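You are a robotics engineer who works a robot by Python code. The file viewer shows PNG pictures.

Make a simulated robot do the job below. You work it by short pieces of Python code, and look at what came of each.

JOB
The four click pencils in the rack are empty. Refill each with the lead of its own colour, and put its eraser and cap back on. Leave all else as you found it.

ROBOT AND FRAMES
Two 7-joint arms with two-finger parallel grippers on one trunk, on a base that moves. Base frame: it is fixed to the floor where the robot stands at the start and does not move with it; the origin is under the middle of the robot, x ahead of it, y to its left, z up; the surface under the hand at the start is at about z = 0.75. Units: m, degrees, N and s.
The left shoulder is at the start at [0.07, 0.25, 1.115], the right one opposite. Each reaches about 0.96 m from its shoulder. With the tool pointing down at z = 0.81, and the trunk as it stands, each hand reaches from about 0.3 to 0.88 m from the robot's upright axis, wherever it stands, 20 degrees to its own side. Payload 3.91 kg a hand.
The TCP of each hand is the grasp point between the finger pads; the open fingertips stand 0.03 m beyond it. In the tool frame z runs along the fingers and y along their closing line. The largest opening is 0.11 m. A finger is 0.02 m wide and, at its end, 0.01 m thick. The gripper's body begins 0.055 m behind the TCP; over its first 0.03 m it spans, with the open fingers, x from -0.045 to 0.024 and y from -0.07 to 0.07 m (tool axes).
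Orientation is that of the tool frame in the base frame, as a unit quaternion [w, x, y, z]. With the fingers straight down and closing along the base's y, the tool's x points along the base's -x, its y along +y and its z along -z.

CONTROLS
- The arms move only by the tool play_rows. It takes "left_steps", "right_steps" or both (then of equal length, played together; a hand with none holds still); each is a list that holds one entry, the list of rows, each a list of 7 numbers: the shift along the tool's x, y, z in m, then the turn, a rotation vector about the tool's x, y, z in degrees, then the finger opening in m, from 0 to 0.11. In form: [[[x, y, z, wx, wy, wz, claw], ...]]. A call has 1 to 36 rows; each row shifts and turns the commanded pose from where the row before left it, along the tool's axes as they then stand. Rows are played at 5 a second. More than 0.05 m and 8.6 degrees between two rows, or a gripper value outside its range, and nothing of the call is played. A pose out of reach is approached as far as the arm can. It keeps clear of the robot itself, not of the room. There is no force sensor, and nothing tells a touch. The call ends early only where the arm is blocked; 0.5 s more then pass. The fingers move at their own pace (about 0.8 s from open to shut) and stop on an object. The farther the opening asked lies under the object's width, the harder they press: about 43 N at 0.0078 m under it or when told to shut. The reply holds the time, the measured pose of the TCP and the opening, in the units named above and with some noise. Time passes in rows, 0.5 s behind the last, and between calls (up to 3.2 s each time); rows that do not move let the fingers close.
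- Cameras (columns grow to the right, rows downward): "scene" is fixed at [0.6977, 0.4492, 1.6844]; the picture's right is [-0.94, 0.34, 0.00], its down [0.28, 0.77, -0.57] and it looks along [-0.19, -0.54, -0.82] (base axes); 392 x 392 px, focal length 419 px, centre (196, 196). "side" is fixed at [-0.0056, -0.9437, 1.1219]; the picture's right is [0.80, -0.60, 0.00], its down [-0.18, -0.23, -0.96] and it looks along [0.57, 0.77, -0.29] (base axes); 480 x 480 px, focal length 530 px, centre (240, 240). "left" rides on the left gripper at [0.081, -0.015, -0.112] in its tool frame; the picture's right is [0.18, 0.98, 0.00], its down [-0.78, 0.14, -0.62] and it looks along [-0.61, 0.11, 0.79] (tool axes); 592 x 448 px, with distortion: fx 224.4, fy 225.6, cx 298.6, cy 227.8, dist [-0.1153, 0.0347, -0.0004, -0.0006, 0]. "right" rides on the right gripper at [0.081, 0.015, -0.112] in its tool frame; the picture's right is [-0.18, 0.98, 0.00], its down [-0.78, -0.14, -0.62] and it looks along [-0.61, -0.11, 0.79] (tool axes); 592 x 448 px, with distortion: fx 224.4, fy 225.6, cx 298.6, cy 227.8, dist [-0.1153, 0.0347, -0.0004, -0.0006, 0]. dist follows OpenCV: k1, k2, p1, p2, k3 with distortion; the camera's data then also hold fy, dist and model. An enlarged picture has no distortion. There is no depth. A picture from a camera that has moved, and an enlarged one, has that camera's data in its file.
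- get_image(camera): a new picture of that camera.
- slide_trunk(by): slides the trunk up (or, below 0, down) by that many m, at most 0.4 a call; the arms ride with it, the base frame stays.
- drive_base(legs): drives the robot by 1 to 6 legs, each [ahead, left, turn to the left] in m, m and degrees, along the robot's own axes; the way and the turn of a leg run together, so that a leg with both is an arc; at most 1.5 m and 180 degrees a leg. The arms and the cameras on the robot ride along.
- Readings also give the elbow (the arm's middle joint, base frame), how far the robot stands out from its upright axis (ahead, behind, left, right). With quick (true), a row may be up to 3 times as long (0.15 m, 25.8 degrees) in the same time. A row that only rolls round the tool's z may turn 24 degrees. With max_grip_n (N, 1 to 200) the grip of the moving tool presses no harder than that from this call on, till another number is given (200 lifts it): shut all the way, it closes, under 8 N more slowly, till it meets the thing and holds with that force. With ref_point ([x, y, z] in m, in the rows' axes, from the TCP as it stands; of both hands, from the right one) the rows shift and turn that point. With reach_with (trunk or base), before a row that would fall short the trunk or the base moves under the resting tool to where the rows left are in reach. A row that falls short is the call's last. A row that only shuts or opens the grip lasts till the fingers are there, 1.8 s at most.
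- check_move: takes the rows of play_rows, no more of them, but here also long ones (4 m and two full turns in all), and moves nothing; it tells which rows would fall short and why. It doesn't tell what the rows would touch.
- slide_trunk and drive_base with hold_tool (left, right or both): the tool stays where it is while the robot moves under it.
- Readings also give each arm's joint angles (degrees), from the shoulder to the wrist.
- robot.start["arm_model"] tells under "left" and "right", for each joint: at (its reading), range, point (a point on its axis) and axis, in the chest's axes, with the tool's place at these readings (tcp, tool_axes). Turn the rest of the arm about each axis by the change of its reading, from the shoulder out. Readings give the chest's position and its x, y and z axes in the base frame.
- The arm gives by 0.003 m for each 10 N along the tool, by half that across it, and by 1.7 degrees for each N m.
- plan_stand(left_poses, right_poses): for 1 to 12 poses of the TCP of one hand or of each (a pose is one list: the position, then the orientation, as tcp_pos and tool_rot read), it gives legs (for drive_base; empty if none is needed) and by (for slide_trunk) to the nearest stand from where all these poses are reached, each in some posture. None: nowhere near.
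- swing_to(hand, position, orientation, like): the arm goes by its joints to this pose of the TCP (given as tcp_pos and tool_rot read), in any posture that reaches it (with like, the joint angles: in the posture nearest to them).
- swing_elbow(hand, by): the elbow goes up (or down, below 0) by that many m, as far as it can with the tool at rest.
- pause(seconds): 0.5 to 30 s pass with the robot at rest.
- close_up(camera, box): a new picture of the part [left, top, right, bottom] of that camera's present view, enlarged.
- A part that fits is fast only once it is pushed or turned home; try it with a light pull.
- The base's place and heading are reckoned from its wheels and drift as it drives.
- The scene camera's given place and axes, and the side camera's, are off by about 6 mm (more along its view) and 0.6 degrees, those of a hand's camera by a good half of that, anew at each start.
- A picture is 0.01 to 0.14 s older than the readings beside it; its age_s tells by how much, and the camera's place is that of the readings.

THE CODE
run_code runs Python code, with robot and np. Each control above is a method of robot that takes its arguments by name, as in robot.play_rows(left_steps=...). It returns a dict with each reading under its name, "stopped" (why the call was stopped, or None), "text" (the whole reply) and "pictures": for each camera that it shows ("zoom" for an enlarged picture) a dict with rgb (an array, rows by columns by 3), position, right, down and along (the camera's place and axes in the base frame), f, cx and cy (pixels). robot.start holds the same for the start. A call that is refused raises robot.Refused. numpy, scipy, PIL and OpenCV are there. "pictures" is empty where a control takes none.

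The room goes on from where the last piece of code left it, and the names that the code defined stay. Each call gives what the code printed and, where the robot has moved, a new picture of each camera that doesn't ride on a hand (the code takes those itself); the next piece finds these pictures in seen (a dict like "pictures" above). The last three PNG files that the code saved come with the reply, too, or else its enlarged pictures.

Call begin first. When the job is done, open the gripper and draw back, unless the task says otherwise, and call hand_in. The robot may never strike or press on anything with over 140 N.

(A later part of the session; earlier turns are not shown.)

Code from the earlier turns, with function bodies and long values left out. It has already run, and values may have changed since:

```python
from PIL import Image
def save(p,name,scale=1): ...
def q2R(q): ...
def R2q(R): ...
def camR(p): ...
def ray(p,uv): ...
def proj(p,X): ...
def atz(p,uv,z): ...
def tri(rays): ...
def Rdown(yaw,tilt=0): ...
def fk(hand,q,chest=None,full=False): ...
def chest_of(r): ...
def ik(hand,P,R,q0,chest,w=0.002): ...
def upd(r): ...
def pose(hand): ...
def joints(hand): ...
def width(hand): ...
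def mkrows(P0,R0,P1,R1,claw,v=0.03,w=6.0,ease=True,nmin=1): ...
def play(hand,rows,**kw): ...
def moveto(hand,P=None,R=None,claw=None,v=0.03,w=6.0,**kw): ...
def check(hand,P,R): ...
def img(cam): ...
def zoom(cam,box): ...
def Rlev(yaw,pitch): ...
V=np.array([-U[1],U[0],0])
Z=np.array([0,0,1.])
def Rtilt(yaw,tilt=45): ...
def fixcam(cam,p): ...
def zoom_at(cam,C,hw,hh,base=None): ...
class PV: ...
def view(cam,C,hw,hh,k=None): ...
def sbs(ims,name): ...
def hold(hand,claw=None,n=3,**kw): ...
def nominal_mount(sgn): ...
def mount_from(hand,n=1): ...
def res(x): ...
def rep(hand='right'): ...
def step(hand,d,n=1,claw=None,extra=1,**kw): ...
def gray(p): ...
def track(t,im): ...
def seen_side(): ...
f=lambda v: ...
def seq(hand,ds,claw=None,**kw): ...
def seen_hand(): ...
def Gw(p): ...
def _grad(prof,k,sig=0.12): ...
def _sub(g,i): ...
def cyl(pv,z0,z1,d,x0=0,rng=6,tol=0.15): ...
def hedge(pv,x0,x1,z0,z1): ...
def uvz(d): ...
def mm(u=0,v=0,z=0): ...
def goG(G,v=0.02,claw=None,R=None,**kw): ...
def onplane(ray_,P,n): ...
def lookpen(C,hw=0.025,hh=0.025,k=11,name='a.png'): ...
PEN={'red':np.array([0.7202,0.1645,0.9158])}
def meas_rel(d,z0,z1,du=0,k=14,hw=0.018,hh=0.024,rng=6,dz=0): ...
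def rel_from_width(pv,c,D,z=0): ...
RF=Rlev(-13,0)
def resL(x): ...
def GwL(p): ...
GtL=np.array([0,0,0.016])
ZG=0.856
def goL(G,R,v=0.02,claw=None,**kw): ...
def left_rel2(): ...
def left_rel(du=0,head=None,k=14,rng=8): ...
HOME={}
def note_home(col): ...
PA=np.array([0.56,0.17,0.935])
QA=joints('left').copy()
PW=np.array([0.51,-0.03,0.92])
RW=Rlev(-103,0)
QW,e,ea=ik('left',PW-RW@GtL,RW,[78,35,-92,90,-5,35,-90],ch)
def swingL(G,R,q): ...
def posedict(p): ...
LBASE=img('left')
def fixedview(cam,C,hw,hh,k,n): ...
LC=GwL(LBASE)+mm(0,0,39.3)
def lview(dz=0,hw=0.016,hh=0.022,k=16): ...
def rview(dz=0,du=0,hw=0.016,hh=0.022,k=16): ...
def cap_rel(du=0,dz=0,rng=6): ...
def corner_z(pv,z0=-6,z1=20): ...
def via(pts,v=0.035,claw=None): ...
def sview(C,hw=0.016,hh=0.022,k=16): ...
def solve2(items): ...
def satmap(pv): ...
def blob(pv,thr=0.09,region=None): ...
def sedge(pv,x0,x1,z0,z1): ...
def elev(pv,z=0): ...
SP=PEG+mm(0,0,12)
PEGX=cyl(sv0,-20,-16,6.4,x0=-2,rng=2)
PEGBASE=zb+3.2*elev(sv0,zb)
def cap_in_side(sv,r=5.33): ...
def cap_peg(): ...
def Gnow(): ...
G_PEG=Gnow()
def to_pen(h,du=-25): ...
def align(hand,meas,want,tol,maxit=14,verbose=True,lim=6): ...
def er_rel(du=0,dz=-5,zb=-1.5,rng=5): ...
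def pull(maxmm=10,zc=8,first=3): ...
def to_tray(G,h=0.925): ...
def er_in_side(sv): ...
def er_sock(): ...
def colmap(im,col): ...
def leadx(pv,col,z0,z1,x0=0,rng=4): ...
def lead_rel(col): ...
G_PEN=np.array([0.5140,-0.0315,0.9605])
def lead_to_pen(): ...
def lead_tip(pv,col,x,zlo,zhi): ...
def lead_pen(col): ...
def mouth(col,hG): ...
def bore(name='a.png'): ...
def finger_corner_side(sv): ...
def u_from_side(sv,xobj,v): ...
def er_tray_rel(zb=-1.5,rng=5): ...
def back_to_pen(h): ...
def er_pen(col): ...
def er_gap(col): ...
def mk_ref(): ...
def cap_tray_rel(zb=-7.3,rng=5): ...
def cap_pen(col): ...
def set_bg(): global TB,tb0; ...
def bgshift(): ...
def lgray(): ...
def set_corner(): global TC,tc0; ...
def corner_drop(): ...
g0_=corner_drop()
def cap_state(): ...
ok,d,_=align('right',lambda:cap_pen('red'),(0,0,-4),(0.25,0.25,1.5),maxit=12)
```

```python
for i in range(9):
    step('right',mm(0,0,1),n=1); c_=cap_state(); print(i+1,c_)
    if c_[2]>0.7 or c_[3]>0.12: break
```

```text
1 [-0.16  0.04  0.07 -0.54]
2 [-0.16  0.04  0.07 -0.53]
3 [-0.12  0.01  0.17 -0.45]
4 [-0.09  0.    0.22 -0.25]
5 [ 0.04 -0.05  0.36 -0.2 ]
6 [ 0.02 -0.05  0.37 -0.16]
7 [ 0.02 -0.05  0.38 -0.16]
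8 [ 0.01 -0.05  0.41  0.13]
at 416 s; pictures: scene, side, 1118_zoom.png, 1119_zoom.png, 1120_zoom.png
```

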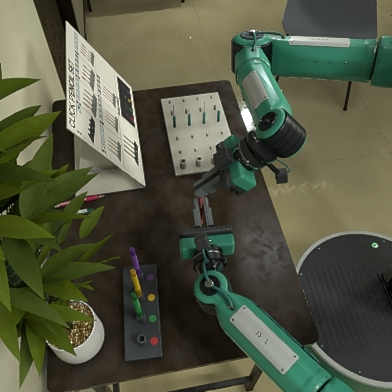

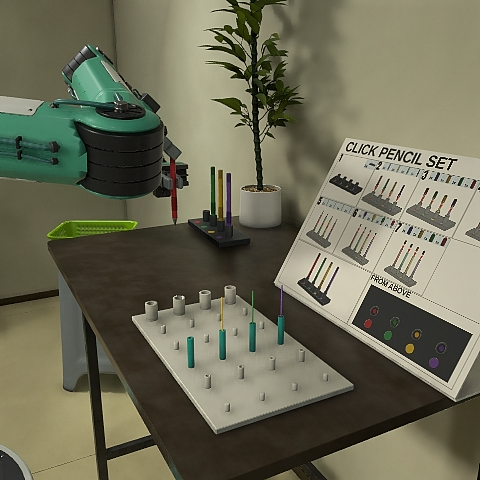

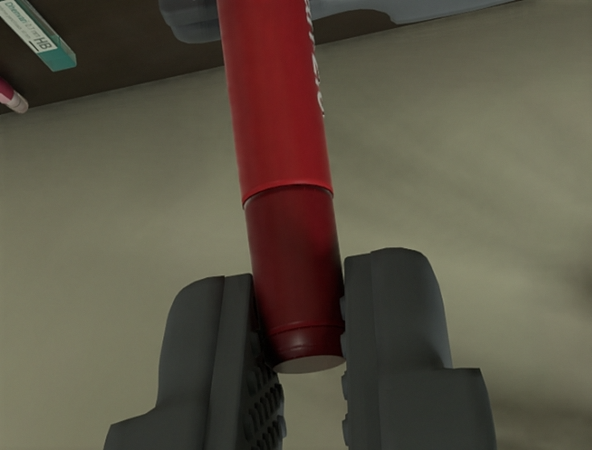

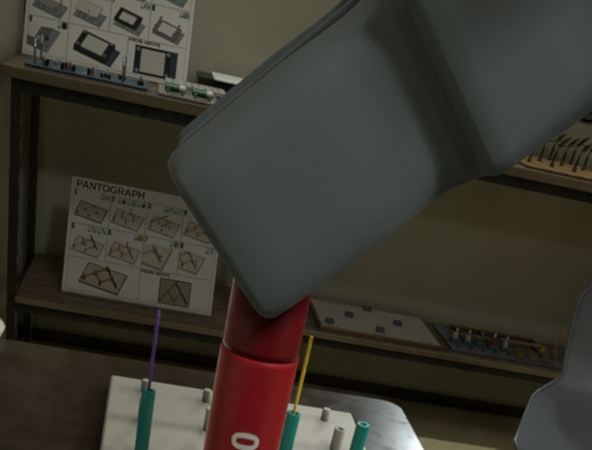

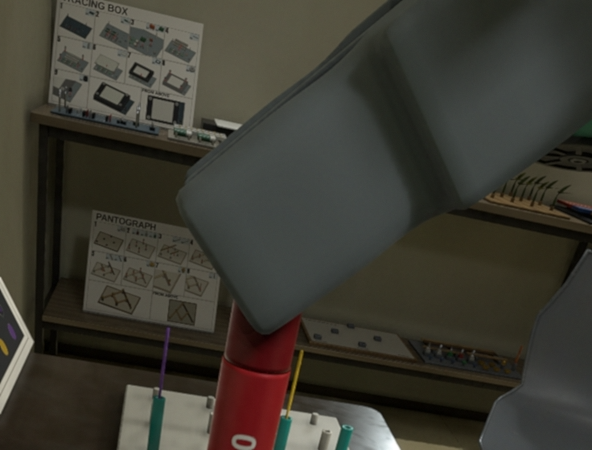

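```python
step('right',mm(0,0,-5),n=4); print(cap_state())
step('right',mm(0,0,3),n=3); print(cap_state())
hold('right',0.03,4)
step('right',mm(-25,0,15),n=5)
lv=lview(8,hh=0.022); print('cap top',hedge(lv,-1,1,10,16),'seam',hedge(lv,-1,1,-12,-7),cyl(lv,-4,4,10.8),cyl(lv,-17,-12,11.25))
sbs([rview(-5,25).draw(),lv.draw()],'a.png')
```

```text
[ 0.02 -0.05  0.36 -0.32]
[ 0.03 -0.06  0.4  -0.2 ]
cap top 12.70501436849099 seam -9.998248509508176 (np.float64(0.07548479389541285), np.float64(10.707105116542547), np.float64(151.83384345294692)) (np.float64(0.23076693052037456), np.float64(10.840435781024631), np.float64(214.684140497371))
at 421 s; pictures: scene, side, a.png
```

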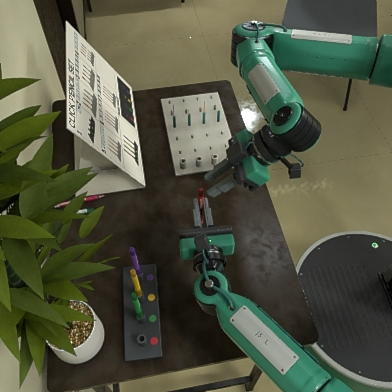

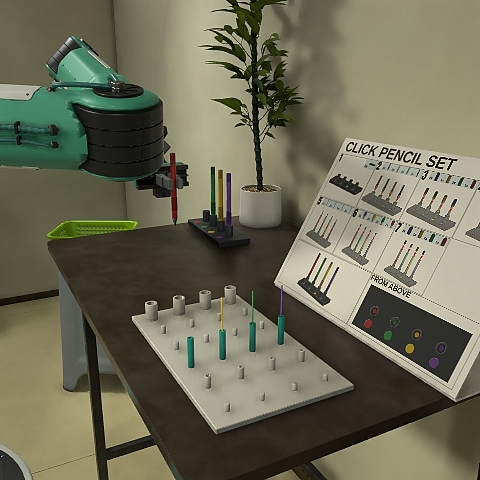

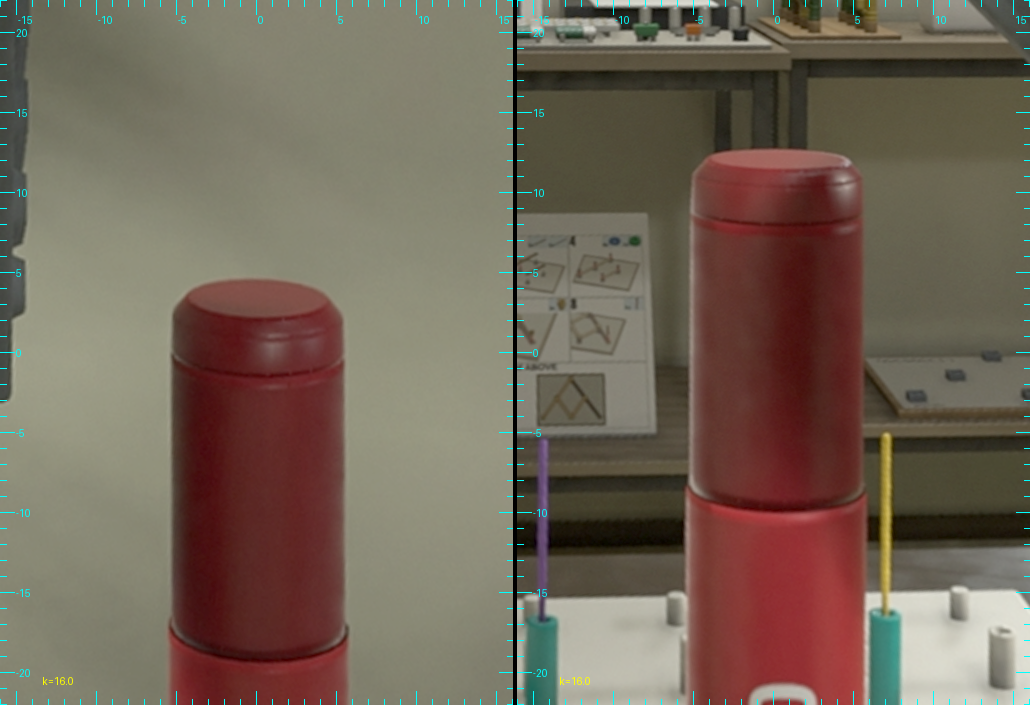

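```python
G_PARK=np.array([0.42,-0.21,0.975])
def right_park():
    via([Gnow()+mm(-15,-15,15),G_PARK])
right_park()
def pen_to_rack(col):
    swingL(PA,RF,QA)
    H=HOME[col]['P']+RF@GtL
    goL(H+mm(-60,0,44),RF,v=0.02)
    goL(H+mm(0,0,40),RF,v=0.01)
pen_to_rack('red')
for c_,k_ in (('green',1),('yellow',2),('purple',3)): PEN[c_]=PEN['red']-0.05*k_*V
def rackviews(col):
    Cs=np.array([*PEN[col][:2],0.80]); return view('side',Cs+mm(-4,0,0),0.022,0.032,12),view('right',Cs,0.022,0.032,12)
vs,vr=rackviews('red'); sbs([vs.draw(),vr.draw()],'a.png'); print(left_rel(0)[0])
```

```text
G [ 0.4195 -0.2093  0.9757] err [-0.7  0.6  0.7] deg [0.22 0.   0.16] [  83.4   58.8  -71.2  132.5 -126.7   87.5 -109.4] w 0.0296
left [0.5599 0.1696 0.9348] [-0.31  0.12 -0.15] [ 69.5  45.9 -91.8 127.  -22.2 -81.6 -85.2] [0.3662, 0.5868, 0.9697] 0.0099
left at [0.6451 0.1852 0.9004] err mm [2.3 0.4 2. ] deg [ 0.33  0.04 -0.15] w 0.0099
  joints [ 69.7  45.4 -91.7 110.3 -23.7 -66.6 -79.3] elbow [0.3702, 0.5823, 0.9727]
left at [0.6993 0.1733 0.8937] err mm [-2.   2.  -0.7] deg [0.25 0.05 0.41] w 0.0099
  joints [ 71.1  40.9 -91.4  99.5 -22.9 -60.9 -77.5] elbow [0.3847, 0.5571, 0.9744]
[-0.3058 -0.512  39.0895]
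at 431 s; pictures: scene, side, a.png
```

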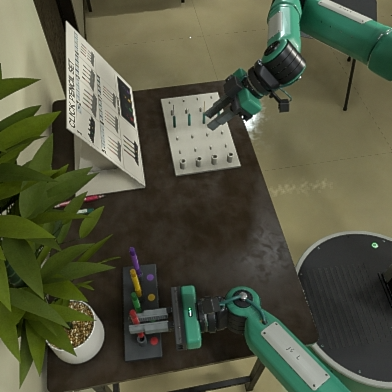

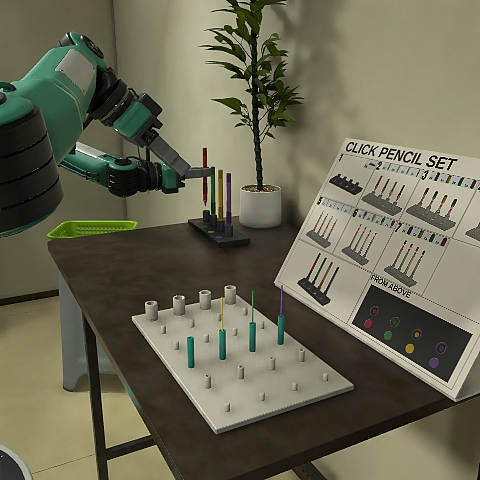

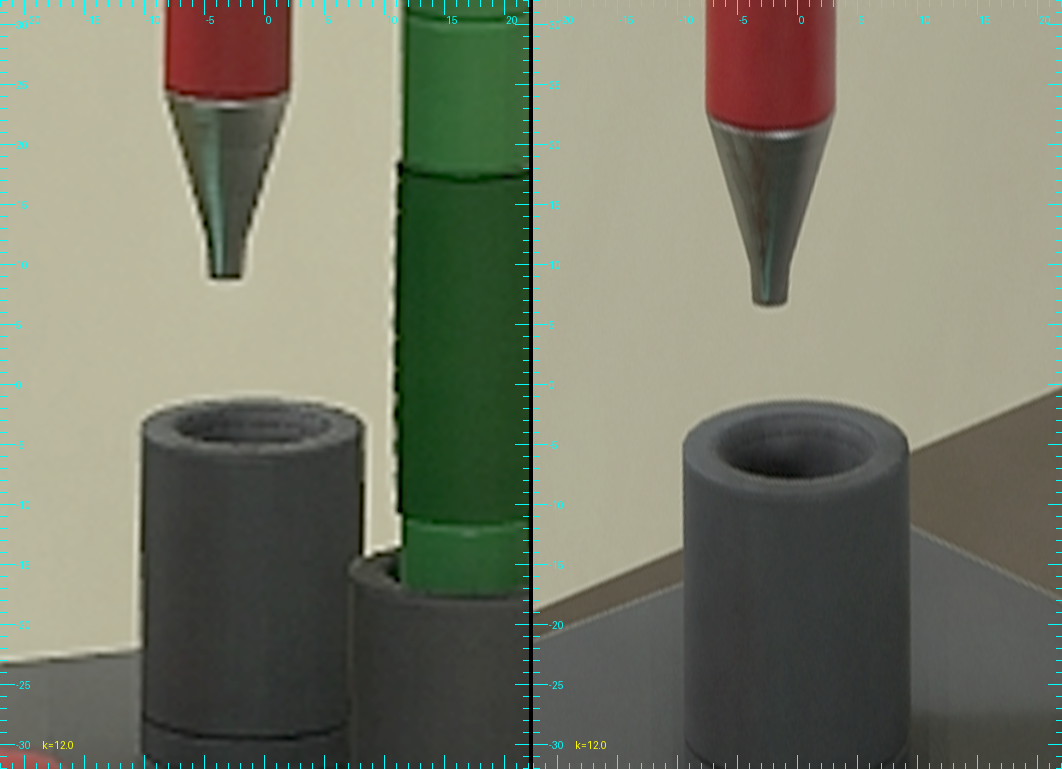

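```python
def pen_sock(col,lift):
    """lift: expected height above the home pose, mm"""
    vs,vr=rackviews(col); it=[]; inf=[]
    for pv in (vs,vr):
        so=cyl(pv,-10.5,-6.5,18.7,rng=3.5,tol=0.03); z0=max(lift-14,-1); bo=cyl(pv,z0,z0+5,10.7,x0=so[0],rng=4,tol=0.06)
        it.append((pv,bo[0],so[0])); inf.append((round(bo[0],2),round(bo[1],2),round(so[0],2),round(so[1],2)))
    d=solve2(it); return np.array([d[0],d[1],0]),(vs,vr,inf)
d,(vs,vr,inf)=pen_sock('red',39); print(d,inf)
step('left',mm(d[0],d[1],-19),n=10)
ok,d,(vs,vr,inf)=align('left',lambda:pen_sock('red',20),(0,0,0),(0.6,0.6,1)); print(inf)
sbs([vs.draw(),vr.draw()],'a.png'); print(pose('left')[0]-HOME['red']['P'])
```

```text
[ 1.7805 -1.1563  0.    ] [(np.float64(-3.04), np.float64(10.53), np.float64(-0.97), np.float64(18.67)), (np.float64(-2.23), np.float64(10.85), np.float64(-0.12), np.float64(18.85))]
0 [-0.88 -0.22  0.  ]
1 [-0.79 -0.09  0.  ]
2 [0.85 0.23 0.  ]
3 [-0.03  0.36  0.  ]
[(np.float64(-0.81), np.float64(10.6), np.float64(-0.97), np.float64(18.66)), (np.float64(0.3), np.float64(10.86), np.float64(0.04), np.float64(18.88))]
[-0.0004 -0.0005  0.0196]
at 435 s; pictures: scene, side, a.png
```

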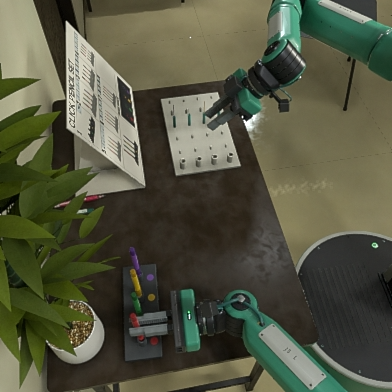

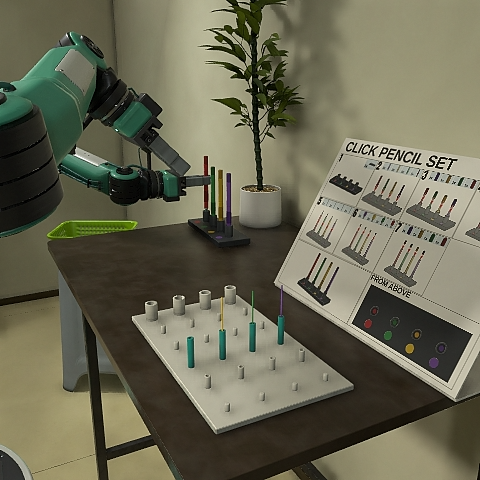

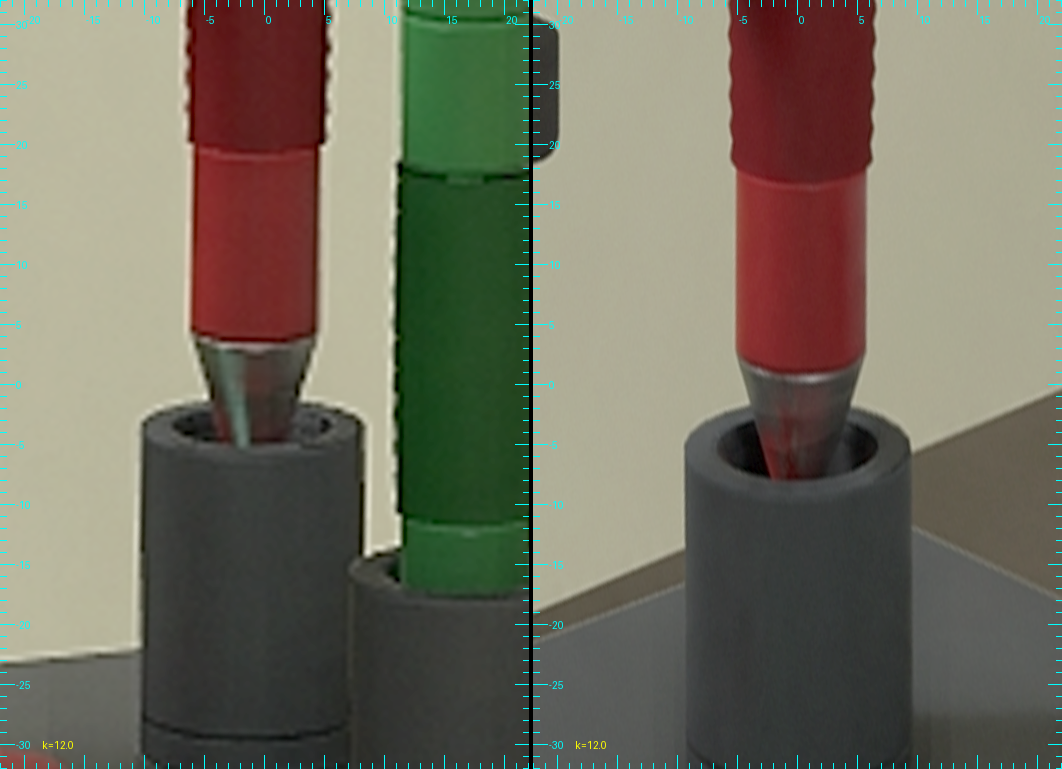

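```python
def side_pen_z(col,pic=None,guess=0):
    Cs=np.array([*PEN[col][:2],0.80])+mm(-4,0,0)
    pv=PV(pic,Cs,0.022,0.045,12) if pic is not None else view('side',Cs,0.022,0.045,12)
    x=cyl(pv,4+guess,12+guess,11.8,x0=-1,rng=3,tol=0.1)[0]
    return hedge(pv,x-2,x+2,-2.5+guess,3+guess),x,pv
z_home,x_home,pvh=side_pen_z('red',HOME['red']['side']); print(z_home,x_home, side_pen_z('red',guess=19)[:2])
step('left',mm(0,0.2,-11),n=8)
z_,x_,pv=side_pen_z('red',guess=8); print(z_-z_home,x_-x_home,pen_sock('red',0)[0])
step('left',mm(0,0,-(z_-z_home)),n=8)
z_,x_,pv=side_pen_z('red'); print(z_-z_home,x_-x_home)
sbs([pvh.draw(),pv.draw()],'a.png')
```

```text
0.07176670712727429 -0.8192792819380763 (np.float64(19.199418086976866), np.float64(-0.6231304913127893))
9.45604721223441 0.33605977895288675 [-0.3116  0.2738  0.    ]
-0.1139808075775619 0.24966772844537033
at 439 s; pictures: scene, side, a.png
```

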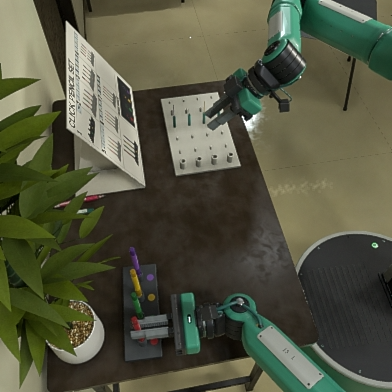

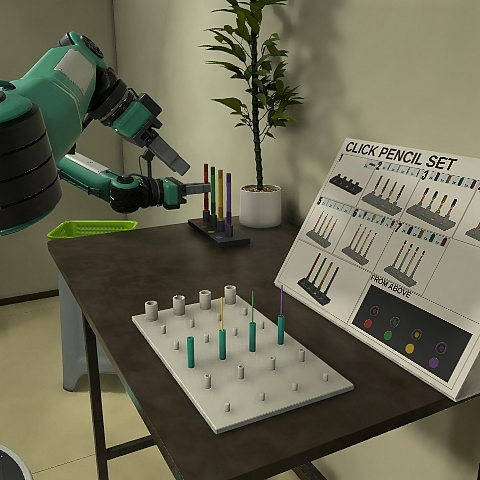

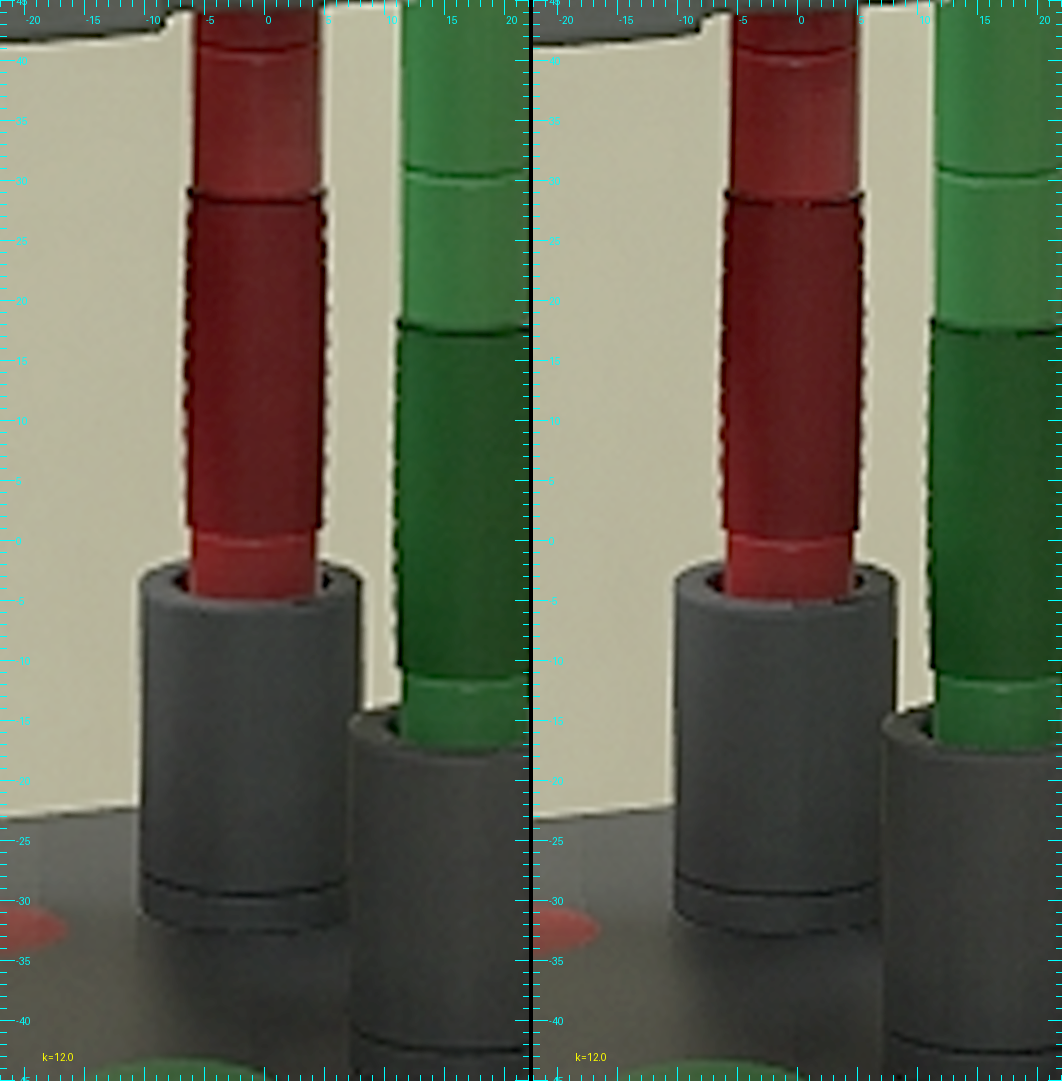

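```python
def rep_pen(col): 
    z_,x_,pv=side_pen_z(col); print('dz',round(z_-z_home,2),'dx',round(x_-x_home,2),pen_sock(col,0)[0].round(2)); return pv
step('left',mm(0,0,-2.5),n=3); rep_pen('red')
step('left',mm(0,0,1),n=1); rep_pen('red')
step('left',mm(0,0,1),n=1); rep_pen('red')
hold('left',0.032,5); rep_pen('red')
step('left',mm(-45,0,0),n=6); rep_pen('red')
save(zoom('side',(160,160,250,250)),'a.png',1.5); save(img('left'),'b.png',1.5)
```

```text
dz -0.19 dx 0.5 [-0.94 -1.22  0.  ]
dz -0.1 dx 0.39 [-1.02 -1.44  0.  ]
dz -0.12 dx 0.31 [0.13 1.67 0.  ]
dz 0.21 dx 0.19 [0.03 1.22 0.  ]
dz -0.62 dx 0.13 [ 0.15 -0.69  0.  ]
at 444 s; pictures: scene, side, a.png, b.png
```

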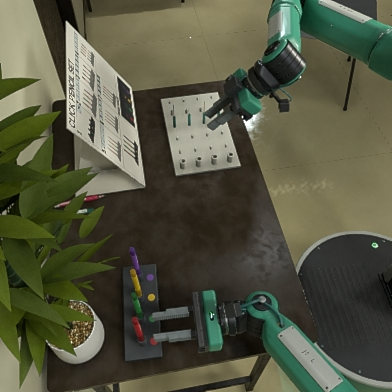

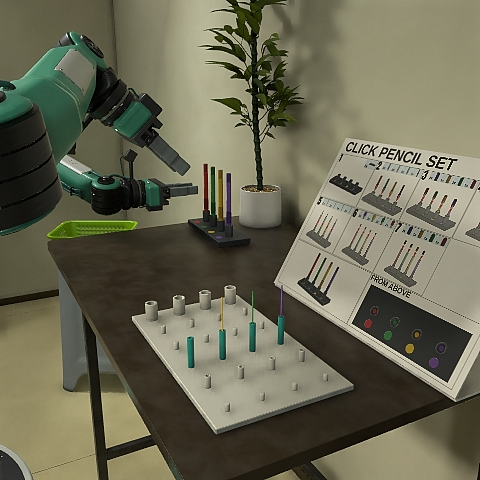

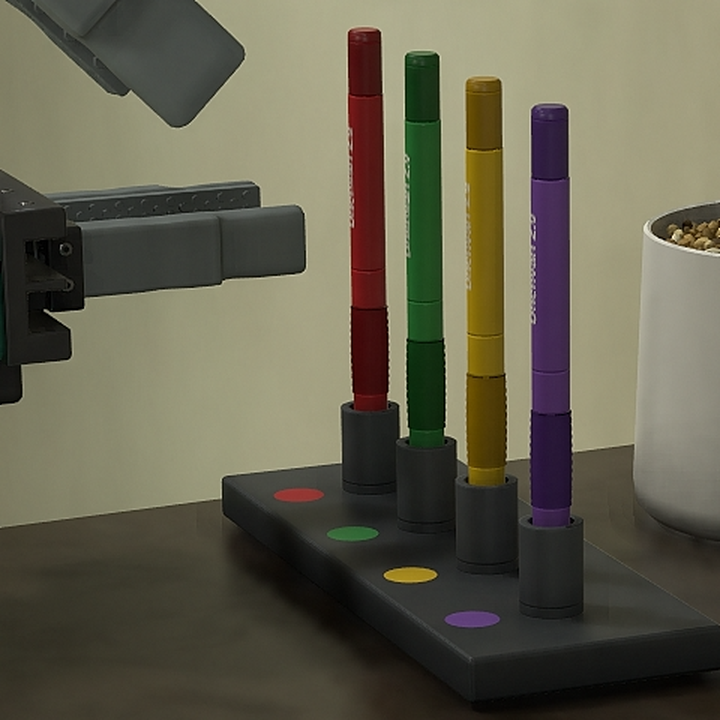

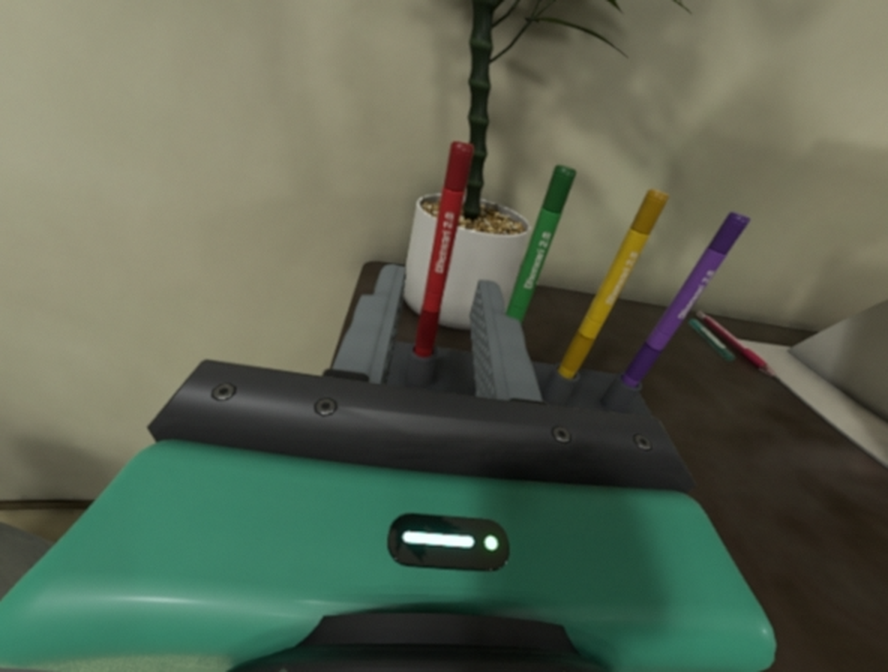

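```python
def tops(cam='left'):
    b=img(cam); out={}
    for c_ in ('red','green','yellow','purple'):
        Cc=np.array([*PEN[c_][:2],0.87]); pv=PV(zoom_at(cam,Cc,0.02,0.055,b),Cc,0.02,0.055,10)
        t=cyl(pv,30,38,10.6,rng=8,tol=0.07); m_=cyl(pv,-22,-15,10.9,x0=t[0],rng=2.5,tol=0.07)
        out[c_]=(round(t[0],2),round(m_[0],2),'tilt deg',round(np.degrees((t[0]-m_[0])/52.5),2))
    return out
print(tops('left')); print(tops('side'))
def left_to(col):
    Pg=PEN[col].copy(); Pg[2]=ZG
    goL(Pg+mm(-44,1.5,0),RF,v=0.015,claw=0.032)
    d,pv=left_rel(40); print(d)
    assert abs(d[0]-40)<8 and abs(d[1])<6 and abs(d[2]-39)<5
    step('left',mm(d[0],d[1],d[2]-39.2),n=8)
    ok,d,pv=align('left',left_rel2,(0,0,39.2),(1.5,0.35,1.0))
    return ok,pv
ok,pv=left_to('yellow')
sbs([pv.draw([(0,0)]),Image.fromarray(zoom('side',(160,160,250,250))['rgb'])],'a.png')
```

```text
{'red': (np.float64(-6.17), np.float64(-6.72), 'tilt deg', np.float64(0.6)), 'green': (np.float64(-4.45), np.float64(-5.88), 'tilt deg', np.float64(1.56)), 'yellow': (np.float64(-2.25), np.float64(-3.02), 'tilt deg', np.float64(0.84)), 'purple': (np.float64(-0.45), np.float64(-0.9), 'tilt deg', np.float64(0.5))}
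{'red': (np.float64(-4.38), np.float64(-4.44), 'tilt deg', np.float64(0.07)), 'green': (np.float64(-4.23), np.float64(-4.4), 'tilt deg', np.float64(0.19)), 'yellow': (np.float64(-4.13), np.float64(-4.28), 'tilt deg', np.float64(0.16)), 'purple': (np.float64(-4.01), np.float64(-4.16), 'tilt deg', np.float64(0.16))}
left at [0.6403 0.0835 0.8535] err mm [ 0.7  1.5 -2.5] deg [ 0.32 -0.04  0.34] w 0.032
  joints [ 65.7  29.7 -92.1  99.1 -26.9 -72.1 -79.5] elbow [0.3982, 0.4833, 0.9313]
[40.7026 -0.6198 39.3887]
0 [ 0.97  0.79 39.14]
1 [ 0.95  0.77 39.1 ]
2 [ 0.84  0.23 39.18]
at 450 s; pictures: scene, side, a.png
```

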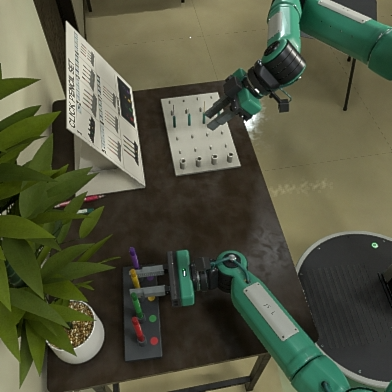

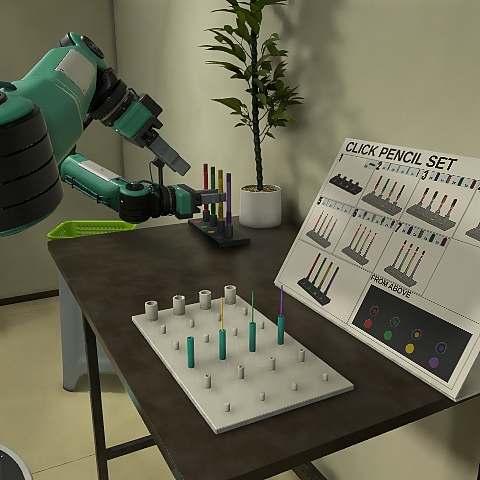

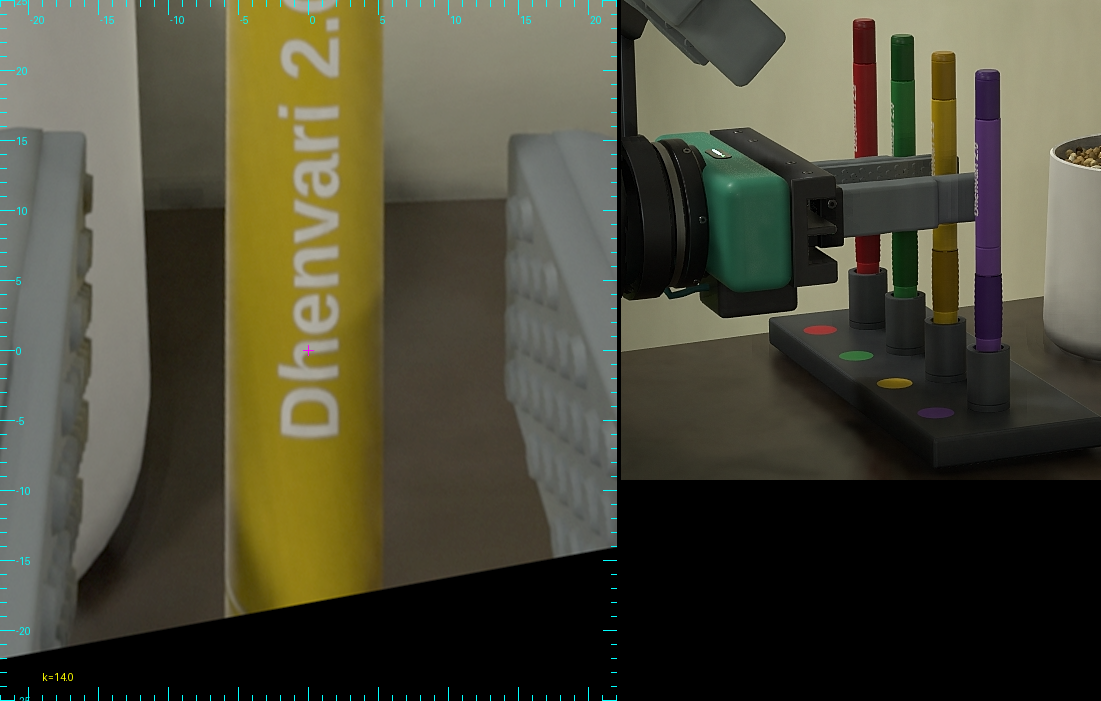

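```python
G_PEN0=G_PEN.copy()
def left_take(col):
    global LC,G_PEN
    pre=zoom('side',(160,160,250,250))
    hold('left',0.0,1,max_grip_n=40); hold('left',0.0,2); print('width',width('left'))
    assert 0.008<width('left')<0.0115
    note_home(col); HOME[col]['side']=pre
    step('left',mm(0,0,40),n=16)
    d=left_rel(0)[0]; print('in hand',d)
    vs,vr=rackviews(col); sbs([vs.draw(),vr.draw()],'a.png')
    H=HOME[col]['P']+RF@GtL
    goL(H+mm(-65,0,46),RF,v=0.015)
    goL(PA,RF,v=0.025)
    swingL(PW,RW,QW)
    off=-V*(d[0]+0.46)/1000+Z*(d[2]-39.33)/1000
    LC=GwL(LBASE)+mm(0,0,39.3)+off; G_PEN=G_PEN0+off
left_take('yellow')
def right_to_cap():
    via([G_PEN+mm(-45,-50,30)],claw=0.03,v=0.025)
    via([G_PEN+mm(-30,0,8)],v=0.015)
    d,pv=cap_rel(30,0); print(d)
    assert abs(d[0]-30)<8 and abs(d[1])<6 and abs(d[2]+8)<5
    step('right',mm(*(d-np.array([-1,0,-7.5]))),n=7)
    return align('right',cap_rel,(-1,-0.2,-7.5),(1.5,0.35,1.0))
ok,d,pv=right_to_cap()
sbs([pv.draw([(0,0)]),lview(5).draw([(0,-5)])],'b.png')
```

```text
width 0.0098
in hand [ 1.4021 -0.5761 39.0591]
left at [0.6144 0.0871 0.9002] err mm [-0.9 -0.7  1.1] deg [-0.17 -0.06 -0.15] w 0.0098
  joints [ 69.   32.  -91.6 107.2 -22.8 -76.3 -82.9] elbow [0.4045, 0.4979, 0.9511]
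left at [0.5456 0.1747 0.9335] err mm [ 1.2  1.1 -1.5] deg [-0.17 -0.06  0.17] w 0.0098
  joints [ 69.2  46.1 -91.9 126.7 -22.6 -81.3 -85. ] elbow [0.3652, 0.5869, 0.9759]
left [ 0.5097 -0.0302  0.9199] [ 0.    0.   -0.21] [  71.9   33.6  -86.4   89.9   -5.6   34.6 -101.7] [0.4052, 0.5083, 0.971] 0.0098
G [ 0.4574 -0.0727  0.9906] err [-0.9 -1.   0.4] deg [-0.48  0.23  0.12] [  88.    34.   -74.4  125.4 -128.9  100.9  -97.7] w 0.0296
G [ 0.4859 -0.0272  0.9674] err [ 1.6 -0.3 -0.8] deg [-0.2  -0.31 -0.11] [  86.8   26.7  -77.9  119.8 -133.5  100.1  -95.1] w 0.0296
[28.3648  1.9106 -5.4201]
0 [-1.54  0.14 -7.5 ]
at 468 s; pictures: scene, side, a.png, b.png
```

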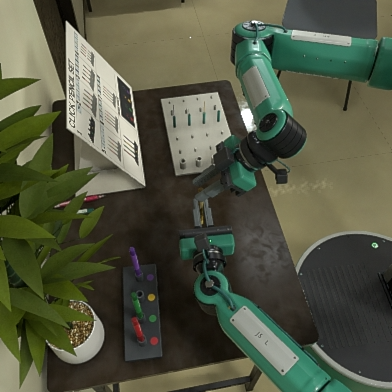

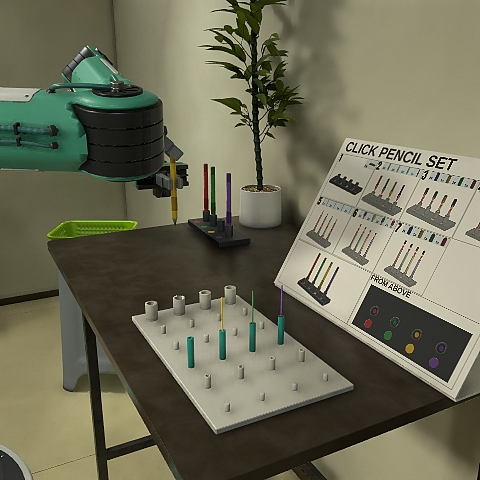

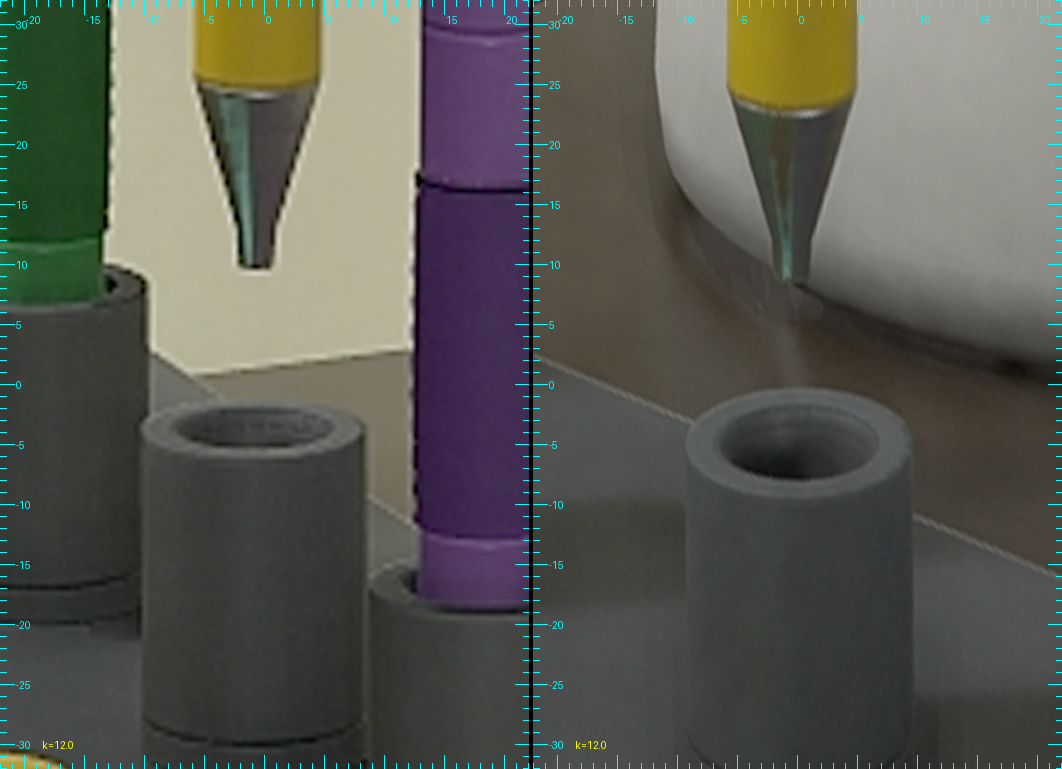

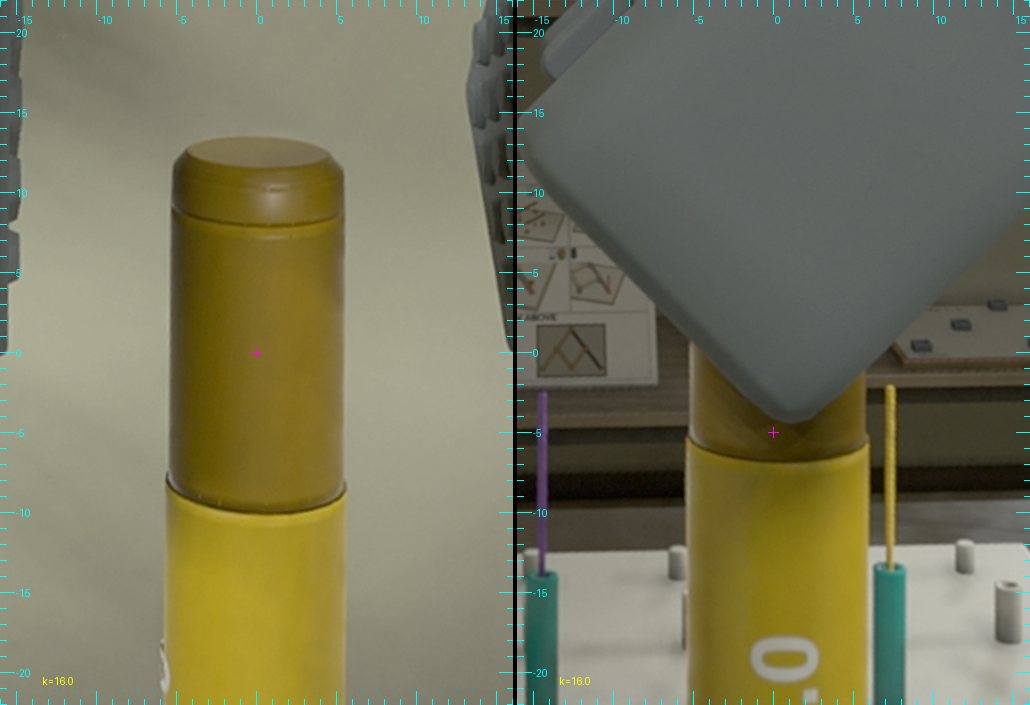

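```python
def cap_off(col):
    global PEGX,PEGBASE
    hold('right',0.0,1,max_grip_n=25); hold('right',0.0,2); print('width',width('right'))
    assert pull(maxmm=11,zc=5,first=4)
    step('right',mm(0,0,21),n=9)
    sbs([rview(-14,hh=0.026).draw([(0,14)]),lview(12,hh=0.026).draw([(0,-12)])],'a.png')
    to_tray(G_PEG+mm(-0.5,0,26))
    sv0=sview(SP,hh=0.026); PEGX=cyl(sv0,-20,-16,6.4,x0=-2.5,rng=2.5,tol=0.05)
    zb=hedge(sv0,PEGX[0]-.7,PEGX[0]+.7,-25,-21); PEGBASE=zb+3.2*elev(sv0,zb); print('peg',PEGX,PEGBASE)
    d,(rv,sv,c)=cap_peg(); print(d,c)
    assert np.abs(d[:2]).max()<5 and abs(d[2]+26)<5
    step('right',mm(d[0],d[1],d[2]+14),n=6)
    ok,d,(rv,sv,c)=align('right',cap_peg,(0,0,-12.8),(0.65,0.65,1.4))
    sbs([rv.draw(),sv.draw()],'b.png'); return ok,d
ok,d=cap_off('yellow')
```

```text
width 0.0098
pulled 4 change 7.8 0.0098
pulled 6 change 28.7 0.0098
G [ 0.2952 -0.5156  0.9238] err [-1.   2.3 -1.2] deg [-0.09  0.04  0.03] [  71.1  104.1  -73.   118.8 -103.2   43.7 -156.8] w 0.0098
G [ 0.2953 -0.52    0.7918] err [ 0.  -1.9 -1.7] deg [-0.21 -0.06 -0.01] [  67.4   99.5  -90.8  114.9 -125.1   26.4 -142. ] w 0.0098
peg (np.float64(-2.4621220823298184), np.float64(6.345687815011171), np.float64(188.66840561394693)) -21.234517586076944
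[ -0.4417   2.2801 -22.982 ] (np.float64(-2.021408349990722), np.float64(6.197095028219607), np.float64(52.294894768940445))
0 [ -0.72  -0.25 -16.1 ]
1 [  0.45  -0.01 -13.52]
at 485 s; pictures: scene, side, a.png, b.png
```

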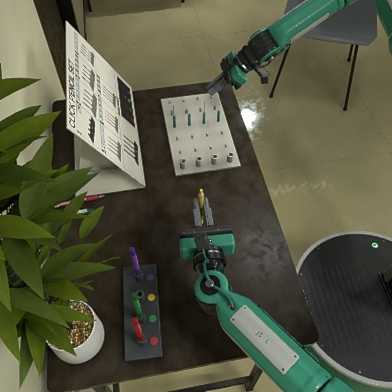

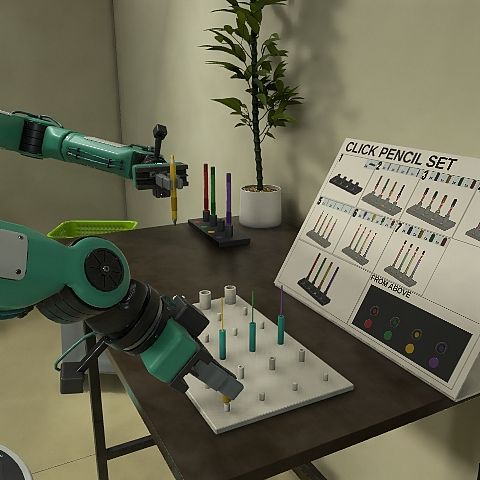

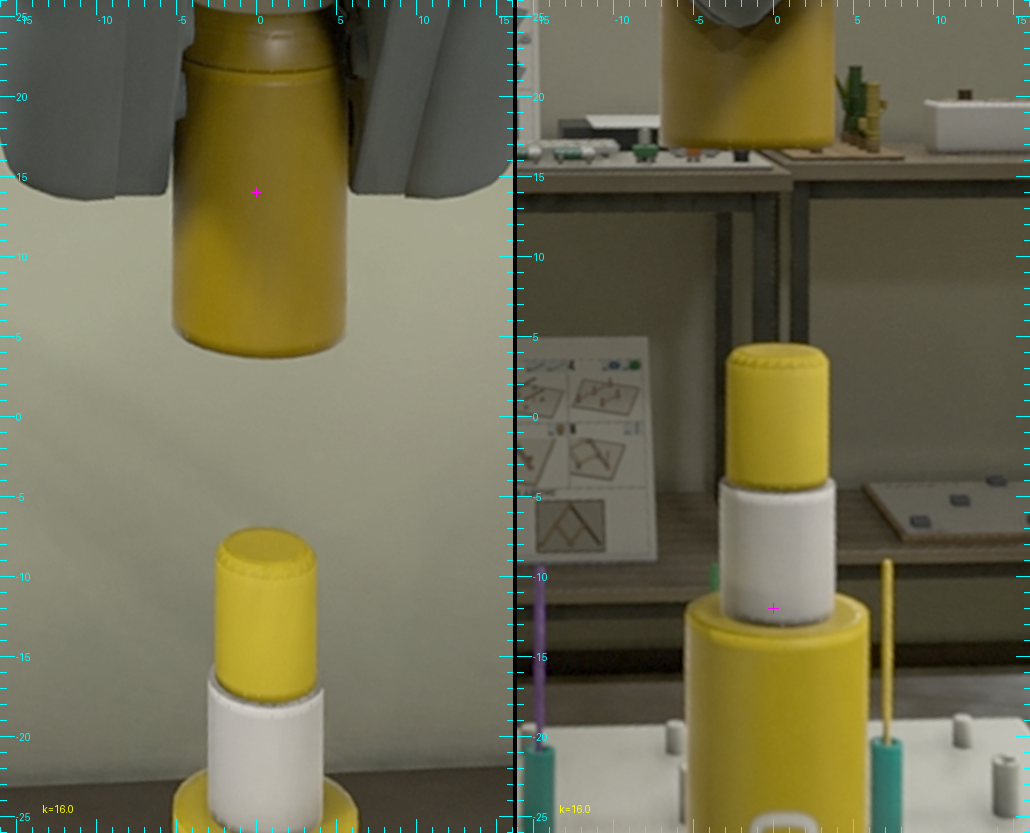

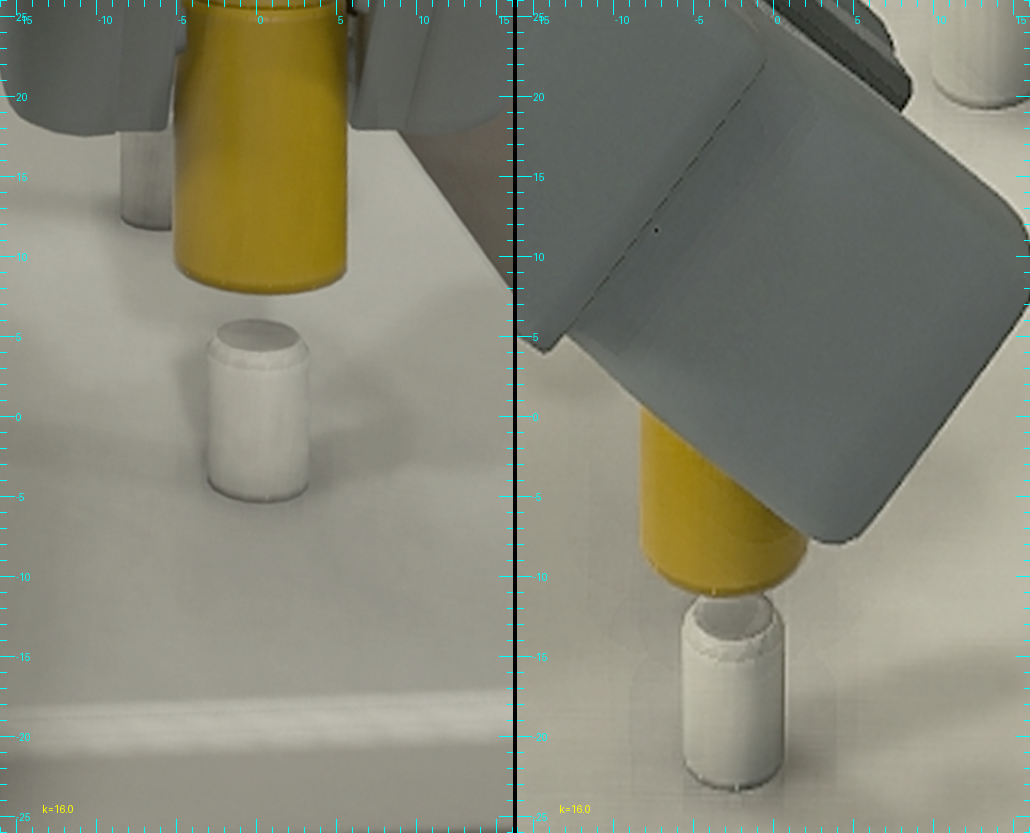

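```python
def cap_down(d):
    step('right',mm(0.4*d[0],0.4*d[1],d[2]+6.5),n=7)
    sv=sview(SP,hh=0.026); x_,z_=cap_in_side(sv); h=z_-PEGBASE; print(x_-PEGX[0],h)
    assert h<8.5
    step('right',mm(0,0,-(h-1.2)),n=5)
    sv=sview(SP,hh=0.026); x_,z_=cap_in_side(sv); print(x_-PEGX[0],z_-PEGBASE)
    assert z_-PEGBASE<3.5
    hold('right',0.026,4)
    step('right',mm(0,0,25),n=5)
    sbs([rview(-18,hh=0.026).draw(),sview(SP,hh=0.026).draw()],'a.png')
def right_to_eraser():
    to_pen(20,-15)
    d,pv=er_rel(15,-15,-12); print(d)
    assert abs(d[0]-15)<7 and abs(d[1])<5 and abs(d[2]+12)<4
    step('right',mm(d[0],d[1],d[2]+2),n=8)
    ok,d,pv=align('right',er_rel,(-0.3,-0.25,-1.6),(1.2,0.3,0.5))
    sbs([pv.draw([(0,5)]),lview(12,hh=0.026).draw()],'b.png'); return ok
cap_down(d); ok=right_to_eraser(); print(ok)
```

```text
-0.42013019253042927 6.98780445079494
0.08574356609451428 0.5575855415513153
G [ 0.4937 -0.0627  0.9937] err [ 2.2 -3.1  0.5] deg [ 0.07  0.13 -0.03] [  89.2   31.1  -75.2  119.  -129.3   98.4  -99.8] w 0.0259
G [ 0.4987 -0.0293  0.9791] err [-0.4  0.6 -1.1] deg [ 0.05  0.13 -0.29] [  88.7   26.4  -77.1  117.1 -131.2   99.3  -97. ] w 0.0259
[14.6443  1.6809 -9.9259]
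0 [ 1.25 -1.51 -3.09]
1 [ 0.78 -0.69 -1.67]
2 [ 0.08 -0.3  -1.79]
True
at 502 s; pictures: scene, side, a.png, b.png
```

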